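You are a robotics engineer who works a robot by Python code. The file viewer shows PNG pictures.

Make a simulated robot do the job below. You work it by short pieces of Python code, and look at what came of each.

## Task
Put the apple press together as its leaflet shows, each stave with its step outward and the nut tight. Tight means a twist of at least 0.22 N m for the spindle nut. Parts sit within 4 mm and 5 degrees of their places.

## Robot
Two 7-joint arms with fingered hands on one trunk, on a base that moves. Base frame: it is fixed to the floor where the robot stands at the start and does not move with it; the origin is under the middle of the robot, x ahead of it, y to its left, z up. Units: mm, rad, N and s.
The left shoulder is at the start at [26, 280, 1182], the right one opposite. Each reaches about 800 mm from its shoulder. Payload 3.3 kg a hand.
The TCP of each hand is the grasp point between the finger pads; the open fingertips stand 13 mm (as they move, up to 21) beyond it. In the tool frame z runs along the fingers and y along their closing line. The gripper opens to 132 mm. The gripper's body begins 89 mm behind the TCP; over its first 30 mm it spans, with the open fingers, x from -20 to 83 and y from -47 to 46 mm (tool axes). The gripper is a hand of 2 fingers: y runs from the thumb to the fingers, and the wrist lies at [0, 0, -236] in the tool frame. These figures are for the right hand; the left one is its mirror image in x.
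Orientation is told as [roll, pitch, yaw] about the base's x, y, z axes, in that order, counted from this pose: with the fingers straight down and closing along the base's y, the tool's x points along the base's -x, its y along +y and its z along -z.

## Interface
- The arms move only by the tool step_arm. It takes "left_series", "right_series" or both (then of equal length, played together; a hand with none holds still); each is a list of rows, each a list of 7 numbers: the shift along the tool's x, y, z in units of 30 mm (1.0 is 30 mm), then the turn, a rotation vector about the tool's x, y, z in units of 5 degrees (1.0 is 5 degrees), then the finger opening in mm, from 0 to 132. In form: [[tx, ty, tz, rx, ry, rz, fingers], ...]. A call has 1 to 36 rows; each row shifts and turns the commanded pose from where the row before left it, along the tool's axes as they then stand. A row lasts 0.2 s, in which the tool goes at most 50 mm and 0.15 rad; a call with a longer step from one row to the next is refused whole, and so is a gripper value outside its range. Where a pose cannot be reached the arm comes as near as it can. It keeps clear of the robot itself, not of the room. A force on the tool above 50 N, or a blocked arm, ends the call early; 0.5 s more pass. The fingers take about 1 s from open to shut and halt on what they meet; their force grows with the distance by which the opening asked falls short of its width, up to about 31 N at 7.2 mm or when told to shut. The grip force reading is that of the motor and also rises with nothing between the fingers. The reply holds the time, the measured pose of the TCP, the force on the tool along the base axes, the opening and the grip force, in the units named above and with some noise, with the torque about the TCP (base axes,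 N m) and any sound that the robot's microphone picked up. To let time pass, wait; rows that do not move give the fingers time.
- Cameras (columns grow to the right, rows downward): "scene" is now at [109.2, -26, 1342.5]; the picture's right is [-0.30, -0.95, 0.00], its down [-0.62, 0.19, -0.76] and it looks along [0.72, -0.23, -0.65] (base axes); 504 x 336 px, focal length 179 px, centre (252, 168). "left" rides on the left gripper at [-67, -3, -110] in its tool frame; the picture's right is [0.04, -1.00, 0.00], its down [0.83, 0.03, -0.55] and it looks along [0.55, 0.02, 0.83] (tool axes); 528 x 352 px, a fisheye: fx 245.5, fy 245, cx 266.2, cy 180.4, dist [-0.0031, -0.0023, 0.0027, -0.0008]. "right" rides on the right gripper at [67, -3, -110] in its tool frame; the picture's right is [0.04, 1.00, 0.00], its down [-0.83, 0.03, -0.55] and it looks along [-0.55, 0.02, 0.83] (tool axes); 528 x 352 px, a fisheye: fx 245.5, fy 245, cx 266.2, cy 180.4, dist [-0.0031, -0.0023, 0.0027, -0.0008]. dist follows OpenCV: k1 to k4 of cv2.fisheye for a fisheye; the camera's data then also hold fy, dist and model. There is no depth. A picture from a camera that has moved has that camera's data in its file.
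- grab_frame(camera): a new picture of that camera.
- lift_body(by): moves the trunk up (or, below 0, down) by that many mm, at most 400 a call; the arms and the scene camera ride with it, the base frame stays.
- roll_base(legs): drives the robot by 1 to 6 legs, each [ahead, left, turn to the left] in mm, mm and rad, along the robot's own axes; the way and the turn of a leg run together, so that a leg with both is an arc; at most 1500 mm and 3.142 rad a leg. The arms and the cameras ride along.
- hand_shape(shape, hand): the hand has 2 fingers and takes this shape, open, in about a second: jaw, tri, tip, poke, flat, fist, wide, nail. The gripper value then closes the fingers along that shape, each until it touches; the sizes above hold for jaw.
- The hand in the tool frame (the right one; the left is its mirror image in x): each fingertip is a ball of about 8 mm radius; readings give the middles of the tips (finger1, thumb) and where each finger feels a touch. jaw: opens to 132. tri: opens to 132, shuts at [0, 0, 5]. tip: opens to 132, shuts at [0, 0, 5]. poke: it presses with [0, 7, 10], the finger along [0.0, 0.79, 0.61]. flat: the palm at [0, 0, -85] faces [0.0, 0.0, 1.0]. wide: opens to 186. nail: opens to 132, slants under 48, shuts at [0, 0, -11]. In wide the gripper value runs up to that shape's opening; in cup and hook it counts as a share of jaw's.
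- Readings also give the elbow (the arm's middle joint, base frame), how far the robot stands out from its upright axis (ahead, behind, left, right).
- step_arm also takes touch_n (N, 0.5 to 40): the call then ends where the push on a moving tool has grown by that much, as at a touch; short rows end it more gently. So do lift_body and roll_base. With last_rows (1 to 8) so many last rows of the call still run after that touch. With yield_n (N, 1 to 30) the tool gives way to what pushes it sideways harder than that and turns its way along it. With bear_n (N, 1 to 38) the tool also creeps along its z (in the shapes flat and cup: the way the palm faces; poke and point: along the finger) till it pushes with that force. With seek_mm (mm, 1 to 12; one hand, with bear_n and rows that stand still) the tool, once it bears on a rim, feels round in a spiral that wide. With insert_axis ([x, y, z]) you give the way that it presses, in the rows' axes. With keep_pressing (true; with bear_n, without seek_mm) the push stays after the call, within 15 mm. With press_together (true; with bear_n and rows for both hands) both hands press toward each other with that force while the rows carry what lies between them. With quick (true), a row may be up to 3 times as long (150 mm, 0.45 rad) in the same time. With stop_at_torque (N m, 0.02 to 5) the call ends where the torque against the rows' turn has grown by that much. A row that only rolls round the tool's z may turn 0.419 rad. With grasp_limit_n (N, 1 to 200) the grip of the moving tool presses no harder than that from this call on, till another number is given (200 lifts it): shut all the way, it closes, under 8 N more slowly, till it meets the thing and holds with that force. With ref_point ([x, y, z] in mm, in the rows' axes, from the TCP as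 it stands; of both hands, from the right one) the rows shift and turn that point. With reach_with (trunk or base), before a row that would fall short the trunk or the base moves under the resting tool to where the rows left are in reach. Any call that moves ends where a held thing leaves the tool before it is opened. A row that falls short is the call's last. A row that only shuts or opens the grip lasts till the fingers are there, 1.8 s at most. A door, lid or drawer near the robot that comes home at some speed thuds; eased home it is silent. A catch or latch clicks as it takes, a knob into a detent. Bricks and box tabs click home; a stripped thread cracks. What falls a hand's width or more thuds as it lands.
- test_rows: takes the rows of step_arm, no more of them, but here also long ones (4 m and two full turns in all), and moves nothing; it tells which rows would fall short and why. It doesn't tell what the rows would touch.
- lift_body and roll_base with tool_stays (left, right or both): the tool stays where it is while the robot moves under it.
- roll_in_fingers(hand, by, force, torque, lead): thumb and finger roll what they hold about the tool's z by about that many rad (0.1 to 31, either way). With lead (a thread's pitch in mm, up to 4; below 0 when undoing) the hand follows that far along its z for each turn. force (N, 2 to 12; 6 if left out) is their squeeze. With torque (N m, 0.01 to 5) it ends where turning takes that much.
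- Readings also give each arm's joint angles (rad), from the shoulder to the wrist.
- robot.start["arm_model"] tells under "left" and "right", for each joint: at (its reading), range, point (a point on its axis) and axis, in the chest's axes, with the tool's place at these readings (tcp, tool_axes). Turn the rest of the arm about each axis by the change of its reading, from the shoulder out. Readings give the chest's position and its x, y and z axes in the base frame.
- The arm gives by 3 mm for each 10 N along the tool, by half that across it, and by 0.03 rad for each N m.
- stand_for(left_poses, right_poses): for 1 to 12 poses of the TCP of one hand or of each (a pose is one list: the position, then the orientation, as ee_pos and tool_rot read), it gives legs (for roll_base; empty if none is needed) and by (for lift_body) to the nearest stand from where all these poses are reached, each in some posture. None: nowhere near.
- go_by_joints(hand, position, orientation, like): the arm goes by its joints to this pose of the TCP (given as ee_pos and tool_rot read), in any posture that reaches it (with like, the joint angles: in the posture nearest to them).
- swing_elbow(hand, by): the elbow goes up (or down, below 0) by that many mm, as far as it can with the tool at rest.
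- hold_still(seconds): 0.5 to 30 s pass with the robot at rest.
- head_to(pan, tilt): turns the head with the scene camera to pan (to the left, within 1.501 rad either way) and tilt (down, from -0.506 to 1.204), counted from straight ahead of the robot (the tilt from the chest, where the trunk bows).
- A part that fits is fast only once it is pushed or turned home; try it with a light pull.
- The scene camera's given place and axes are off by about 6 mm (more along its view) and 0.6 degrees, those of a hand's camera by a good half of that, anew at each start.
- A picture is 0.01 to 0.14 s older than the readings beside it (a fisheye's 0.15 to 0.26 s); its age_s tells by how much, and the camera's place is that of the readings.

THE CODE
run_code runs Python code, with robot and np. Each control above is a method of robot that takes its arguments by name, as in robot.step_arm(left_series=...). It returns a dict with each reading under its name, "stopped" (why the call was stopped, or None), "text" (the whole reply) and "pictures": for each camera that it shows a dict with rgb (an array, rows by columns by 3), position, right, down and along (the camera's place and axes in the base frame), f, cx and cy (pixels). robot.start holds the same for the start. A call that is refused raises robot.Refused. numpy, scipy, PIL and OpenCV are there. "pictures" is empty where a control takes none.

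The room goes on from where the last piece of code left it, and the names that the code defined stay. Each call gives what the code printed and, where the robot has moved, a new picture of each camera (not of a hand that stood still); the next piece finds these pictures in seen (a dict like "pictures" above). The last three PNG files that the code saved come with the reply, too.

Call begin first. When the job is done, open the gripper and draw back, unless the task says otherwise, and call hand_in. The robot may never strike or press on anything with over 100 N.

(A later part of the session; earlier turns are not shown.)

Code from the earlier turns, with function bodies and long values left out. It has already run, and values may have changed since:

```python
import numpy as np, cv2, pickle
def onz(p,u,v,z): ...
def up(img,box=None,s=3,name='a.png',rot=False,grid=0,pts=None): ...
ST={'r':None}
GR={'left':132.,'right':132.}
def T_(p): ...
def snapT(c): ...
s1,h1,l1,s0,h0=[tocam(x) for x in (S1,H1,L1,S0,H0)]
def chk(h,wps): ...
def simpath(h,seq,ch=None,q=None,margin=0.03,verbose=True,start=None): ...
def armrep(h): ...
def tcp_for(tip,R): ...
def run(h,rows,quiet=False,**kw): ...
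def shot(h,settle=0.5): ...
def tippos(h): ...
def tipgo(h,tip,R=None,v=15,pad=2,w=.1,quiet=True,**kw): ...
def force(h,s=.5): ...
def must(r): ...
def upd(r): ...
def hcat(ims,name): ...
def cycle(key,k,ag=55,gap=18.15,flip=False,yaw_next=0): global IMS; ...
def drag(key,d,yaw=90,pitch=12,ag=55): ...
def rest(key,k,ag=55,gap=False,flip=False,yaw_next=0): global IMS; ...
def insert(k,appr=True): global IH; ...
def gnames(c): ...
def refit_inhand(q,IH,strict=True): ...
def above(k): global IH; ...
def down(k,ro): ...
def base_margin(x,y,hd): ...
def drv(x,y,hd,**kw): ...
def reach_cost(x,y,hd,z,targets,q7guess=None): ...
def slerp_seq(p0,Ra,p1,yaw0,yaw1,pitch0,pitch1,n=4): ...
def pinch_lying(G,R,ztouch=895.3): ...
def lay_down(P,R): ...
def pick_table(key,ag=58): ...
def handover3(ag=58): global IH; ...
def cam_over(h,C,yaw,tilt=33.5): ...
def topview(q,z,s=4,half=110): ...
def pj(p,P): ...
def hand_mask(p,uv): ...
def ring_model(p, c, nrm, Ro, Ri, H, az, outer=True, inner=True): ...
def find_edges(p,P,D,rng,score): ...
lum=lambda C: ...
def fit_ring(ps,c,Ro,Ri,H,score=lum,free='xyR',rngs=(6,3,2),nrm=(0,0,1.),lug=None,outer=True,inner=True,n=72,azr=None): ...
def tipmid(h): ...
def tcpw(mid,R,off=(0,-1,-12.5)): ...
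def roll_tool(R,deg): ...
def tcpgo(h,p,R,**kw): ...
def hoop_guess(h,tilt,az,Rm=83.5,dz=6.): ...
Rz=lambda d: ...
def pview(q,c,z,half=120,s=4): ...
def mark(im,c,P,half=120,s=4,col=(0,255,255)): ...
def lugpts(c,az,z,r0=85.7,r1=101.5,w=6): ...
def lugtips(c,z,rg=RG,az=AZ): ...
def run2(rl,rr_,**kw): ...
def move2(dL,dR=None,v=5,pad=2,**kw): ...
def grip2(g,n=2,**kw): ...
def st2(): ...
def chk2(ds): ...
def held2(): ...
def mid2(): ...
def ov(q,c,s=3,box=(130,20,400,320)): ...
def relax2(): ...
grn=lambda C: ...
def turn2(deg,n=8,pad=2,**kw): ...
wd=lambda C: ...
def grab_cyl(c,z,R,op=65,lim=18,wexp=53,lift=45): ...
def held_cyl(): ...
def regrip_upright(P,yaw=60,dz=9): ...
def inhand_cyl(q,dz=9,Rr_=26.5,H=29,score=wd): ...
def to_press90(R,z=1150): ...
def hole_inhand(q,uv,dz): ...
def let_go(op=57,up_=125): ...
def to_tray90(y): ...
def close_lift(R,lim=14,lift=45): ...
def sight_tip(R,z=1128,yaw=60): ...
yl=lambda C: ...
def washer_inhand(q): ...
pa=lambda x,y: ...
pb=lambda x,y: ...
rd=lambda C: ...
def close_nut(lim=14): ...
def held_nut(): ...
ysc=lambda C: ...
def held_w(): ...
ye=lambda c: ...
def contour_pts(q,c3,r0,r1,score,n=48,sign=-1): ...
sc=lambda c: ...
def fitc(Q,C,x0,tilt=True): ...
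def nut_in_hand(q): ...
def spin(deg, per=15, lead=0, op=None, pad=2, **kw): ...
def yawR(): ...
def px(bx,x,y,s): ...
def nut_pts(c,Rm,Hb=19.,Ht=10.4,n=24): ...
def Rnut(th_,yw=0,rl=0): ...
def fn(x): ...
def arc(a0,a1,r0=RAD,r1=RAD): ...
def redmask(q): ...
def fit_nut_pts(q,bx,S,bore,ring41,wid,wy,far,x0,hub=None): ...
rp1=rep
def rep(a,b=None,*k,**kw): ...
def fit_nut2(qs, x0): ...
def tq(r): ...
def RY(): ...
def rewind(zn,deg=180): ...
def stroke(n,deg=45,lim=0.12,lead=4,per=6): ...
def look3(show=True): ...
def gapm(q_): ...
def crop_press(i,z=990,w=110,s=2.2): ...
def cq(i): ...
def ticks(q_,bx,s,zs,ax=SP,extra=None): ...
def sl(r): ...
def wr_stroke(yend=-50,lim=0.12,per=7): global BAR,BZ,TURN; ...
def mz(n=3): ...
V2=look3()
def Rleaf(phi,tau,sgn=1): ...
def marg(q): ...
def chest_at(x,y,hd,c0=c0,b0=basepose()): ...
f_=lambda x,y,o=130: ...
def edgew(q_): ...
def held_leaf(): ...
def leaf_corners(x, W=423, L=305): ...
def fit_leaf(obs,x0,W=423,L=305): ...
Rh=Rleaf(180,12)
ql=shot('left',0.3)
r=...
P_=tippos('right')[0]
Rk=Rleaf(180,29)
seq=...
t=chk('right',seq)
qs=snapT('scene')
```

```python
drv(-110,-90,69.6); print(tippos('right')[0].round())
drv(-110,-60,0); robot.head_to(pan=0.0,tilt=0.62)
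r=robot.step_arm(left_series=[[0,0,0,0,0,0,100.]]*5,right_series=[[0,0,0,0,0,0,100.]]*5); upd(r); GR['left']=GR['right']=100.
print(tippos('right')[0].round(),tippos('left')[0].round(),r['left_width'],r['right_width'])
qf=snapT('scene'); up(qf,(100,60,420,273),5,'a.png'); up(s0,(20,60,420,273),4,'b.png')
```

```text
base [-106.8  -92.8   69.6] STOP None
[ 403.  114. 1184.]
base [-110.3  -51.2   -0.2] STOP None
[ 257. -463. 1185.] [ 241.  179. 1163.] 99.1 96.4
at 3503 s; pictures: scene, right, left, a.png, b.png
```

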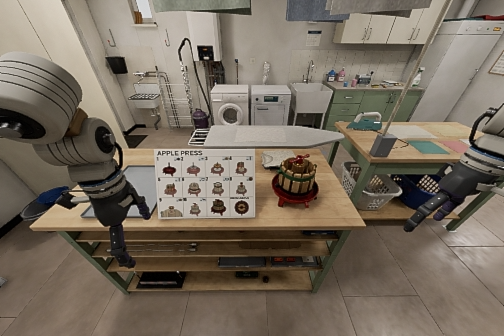

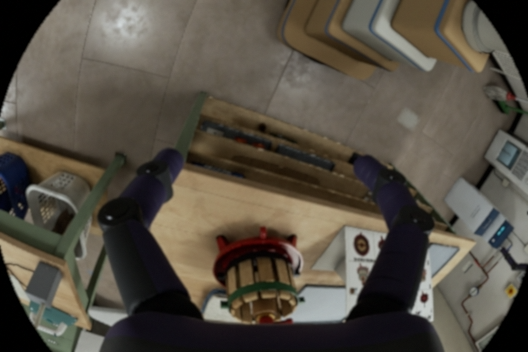

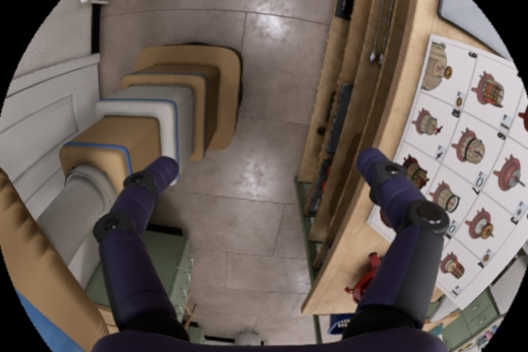

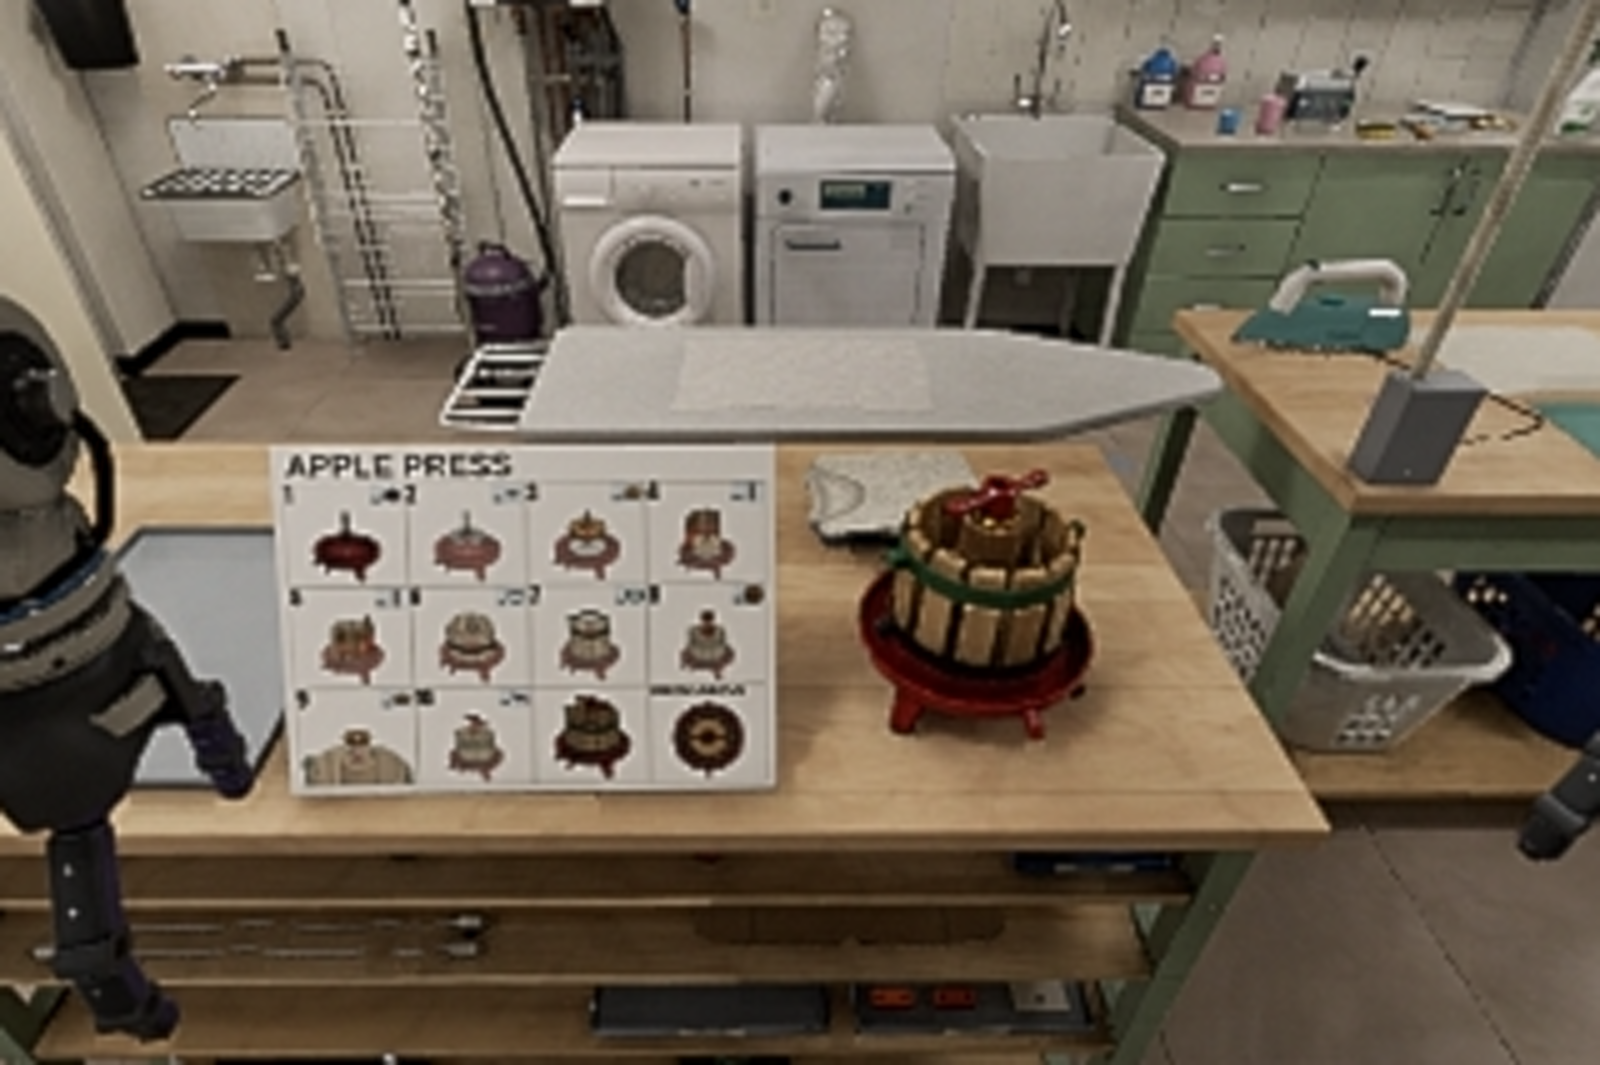

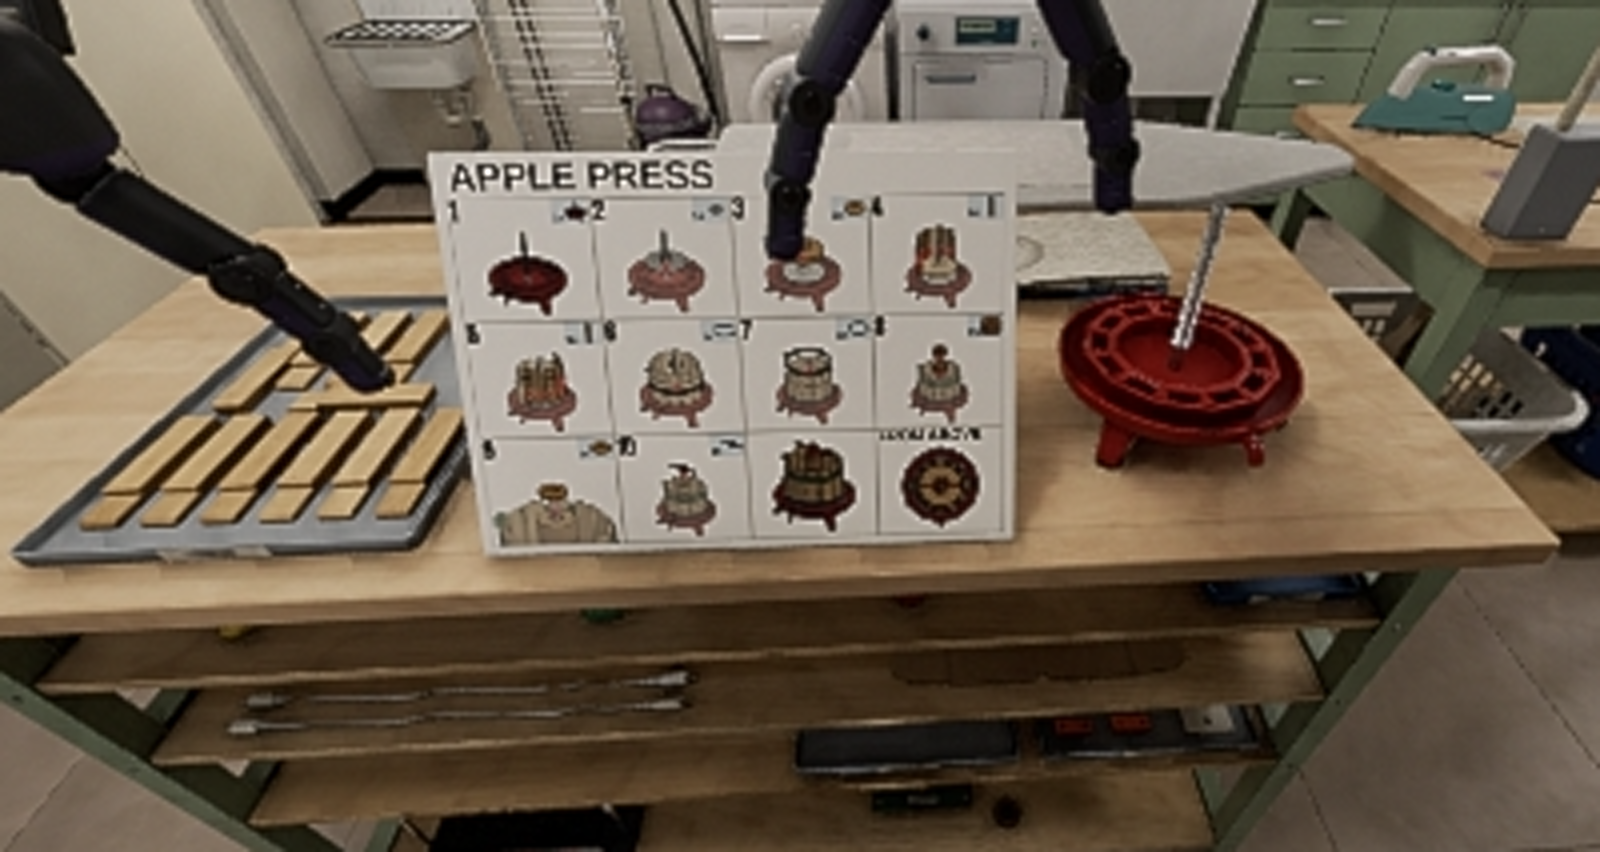

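```python
now=dict(BL=(291,795),BR=(775,789),corner=(1327,829),leg=(903,733)); old=dict(BL=(487,557),BR=(1013,541),corner=(1556,541),leg=(1108,467))
N_={k:onz(qf,*px((100,60),*v,5),880) for k,v in now.items()}; O_={k:onz(s0,*px((20,60),*v,4),880) for k,v in old.items()}
for k in ('BL','BR','leg'): print(k,(N_[k]-N_['corner']).round(),(O_[k]-O_['corner']).round())
qr=shot('right',0.6); ql=shot('left',0.3)
hcat([up(qr,(195,205,325,335),6,None).rotate(180) if hasattr(up(qr,(195,205,325,335),6,None),'rotate') else np.rot90(up(qr,(195,205,325,335),6,None),2).copy(), up(V2[0],(170,0,370,200),3.9,None)],'a.png')
print(ST['r']['right_width'],ST['r']['left_width'],ST['r'].get('right_touch'),ST['r'].get('left_touch'))
```

```text
BL [ 39. 910.   0.] [ 34. 893.   0.]
BR [ 44. 476.   0.] [ 26. 458.   0.]
leg [110. 352.   0.] [111. 355.   0.]
96.4 99.1 None None
at 3504 s; pictures: scene, a.png
```

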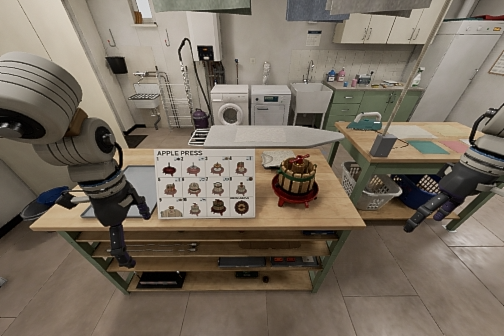

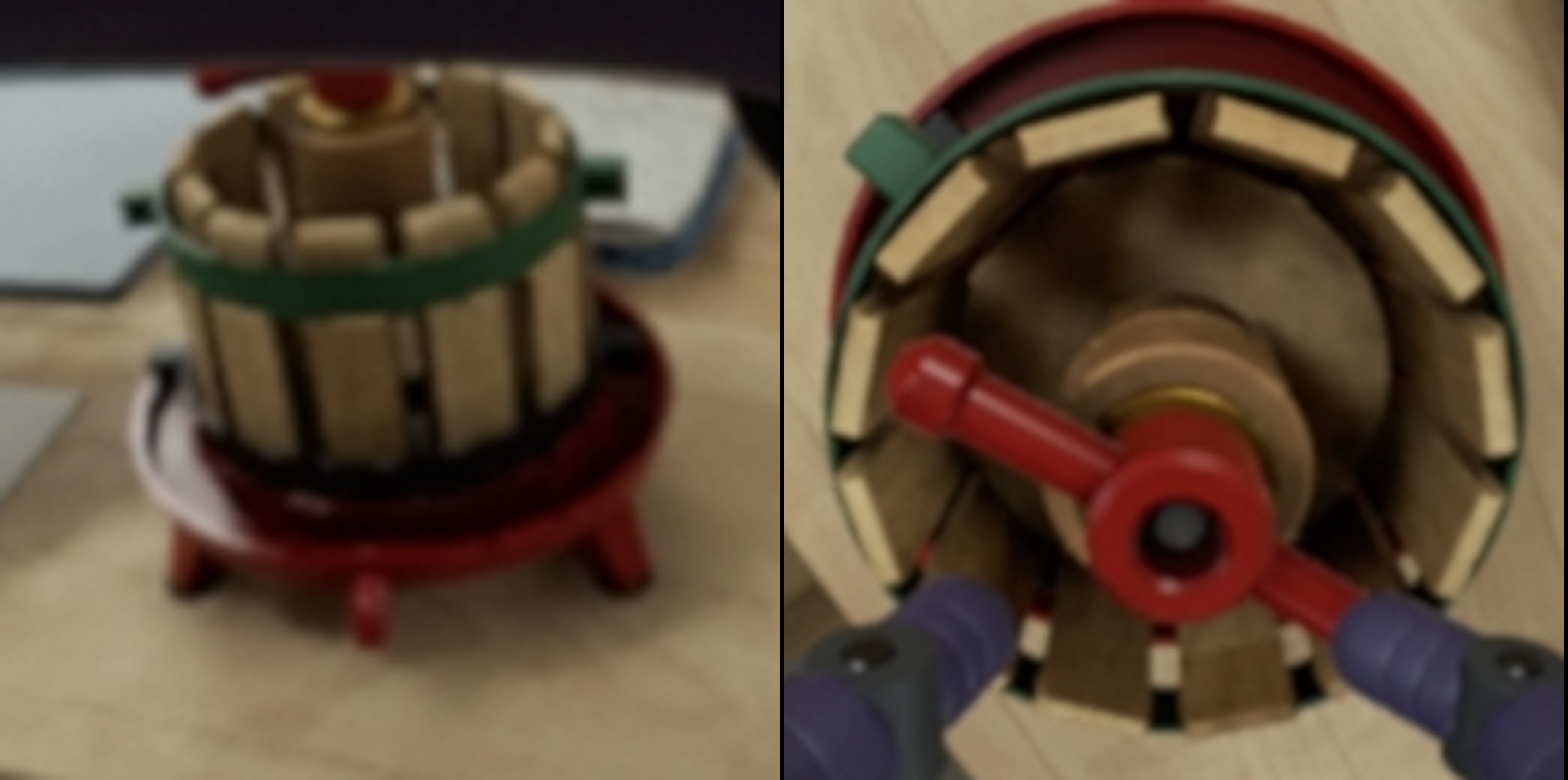

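Request:
hand_in()

```text
Handed in.
```

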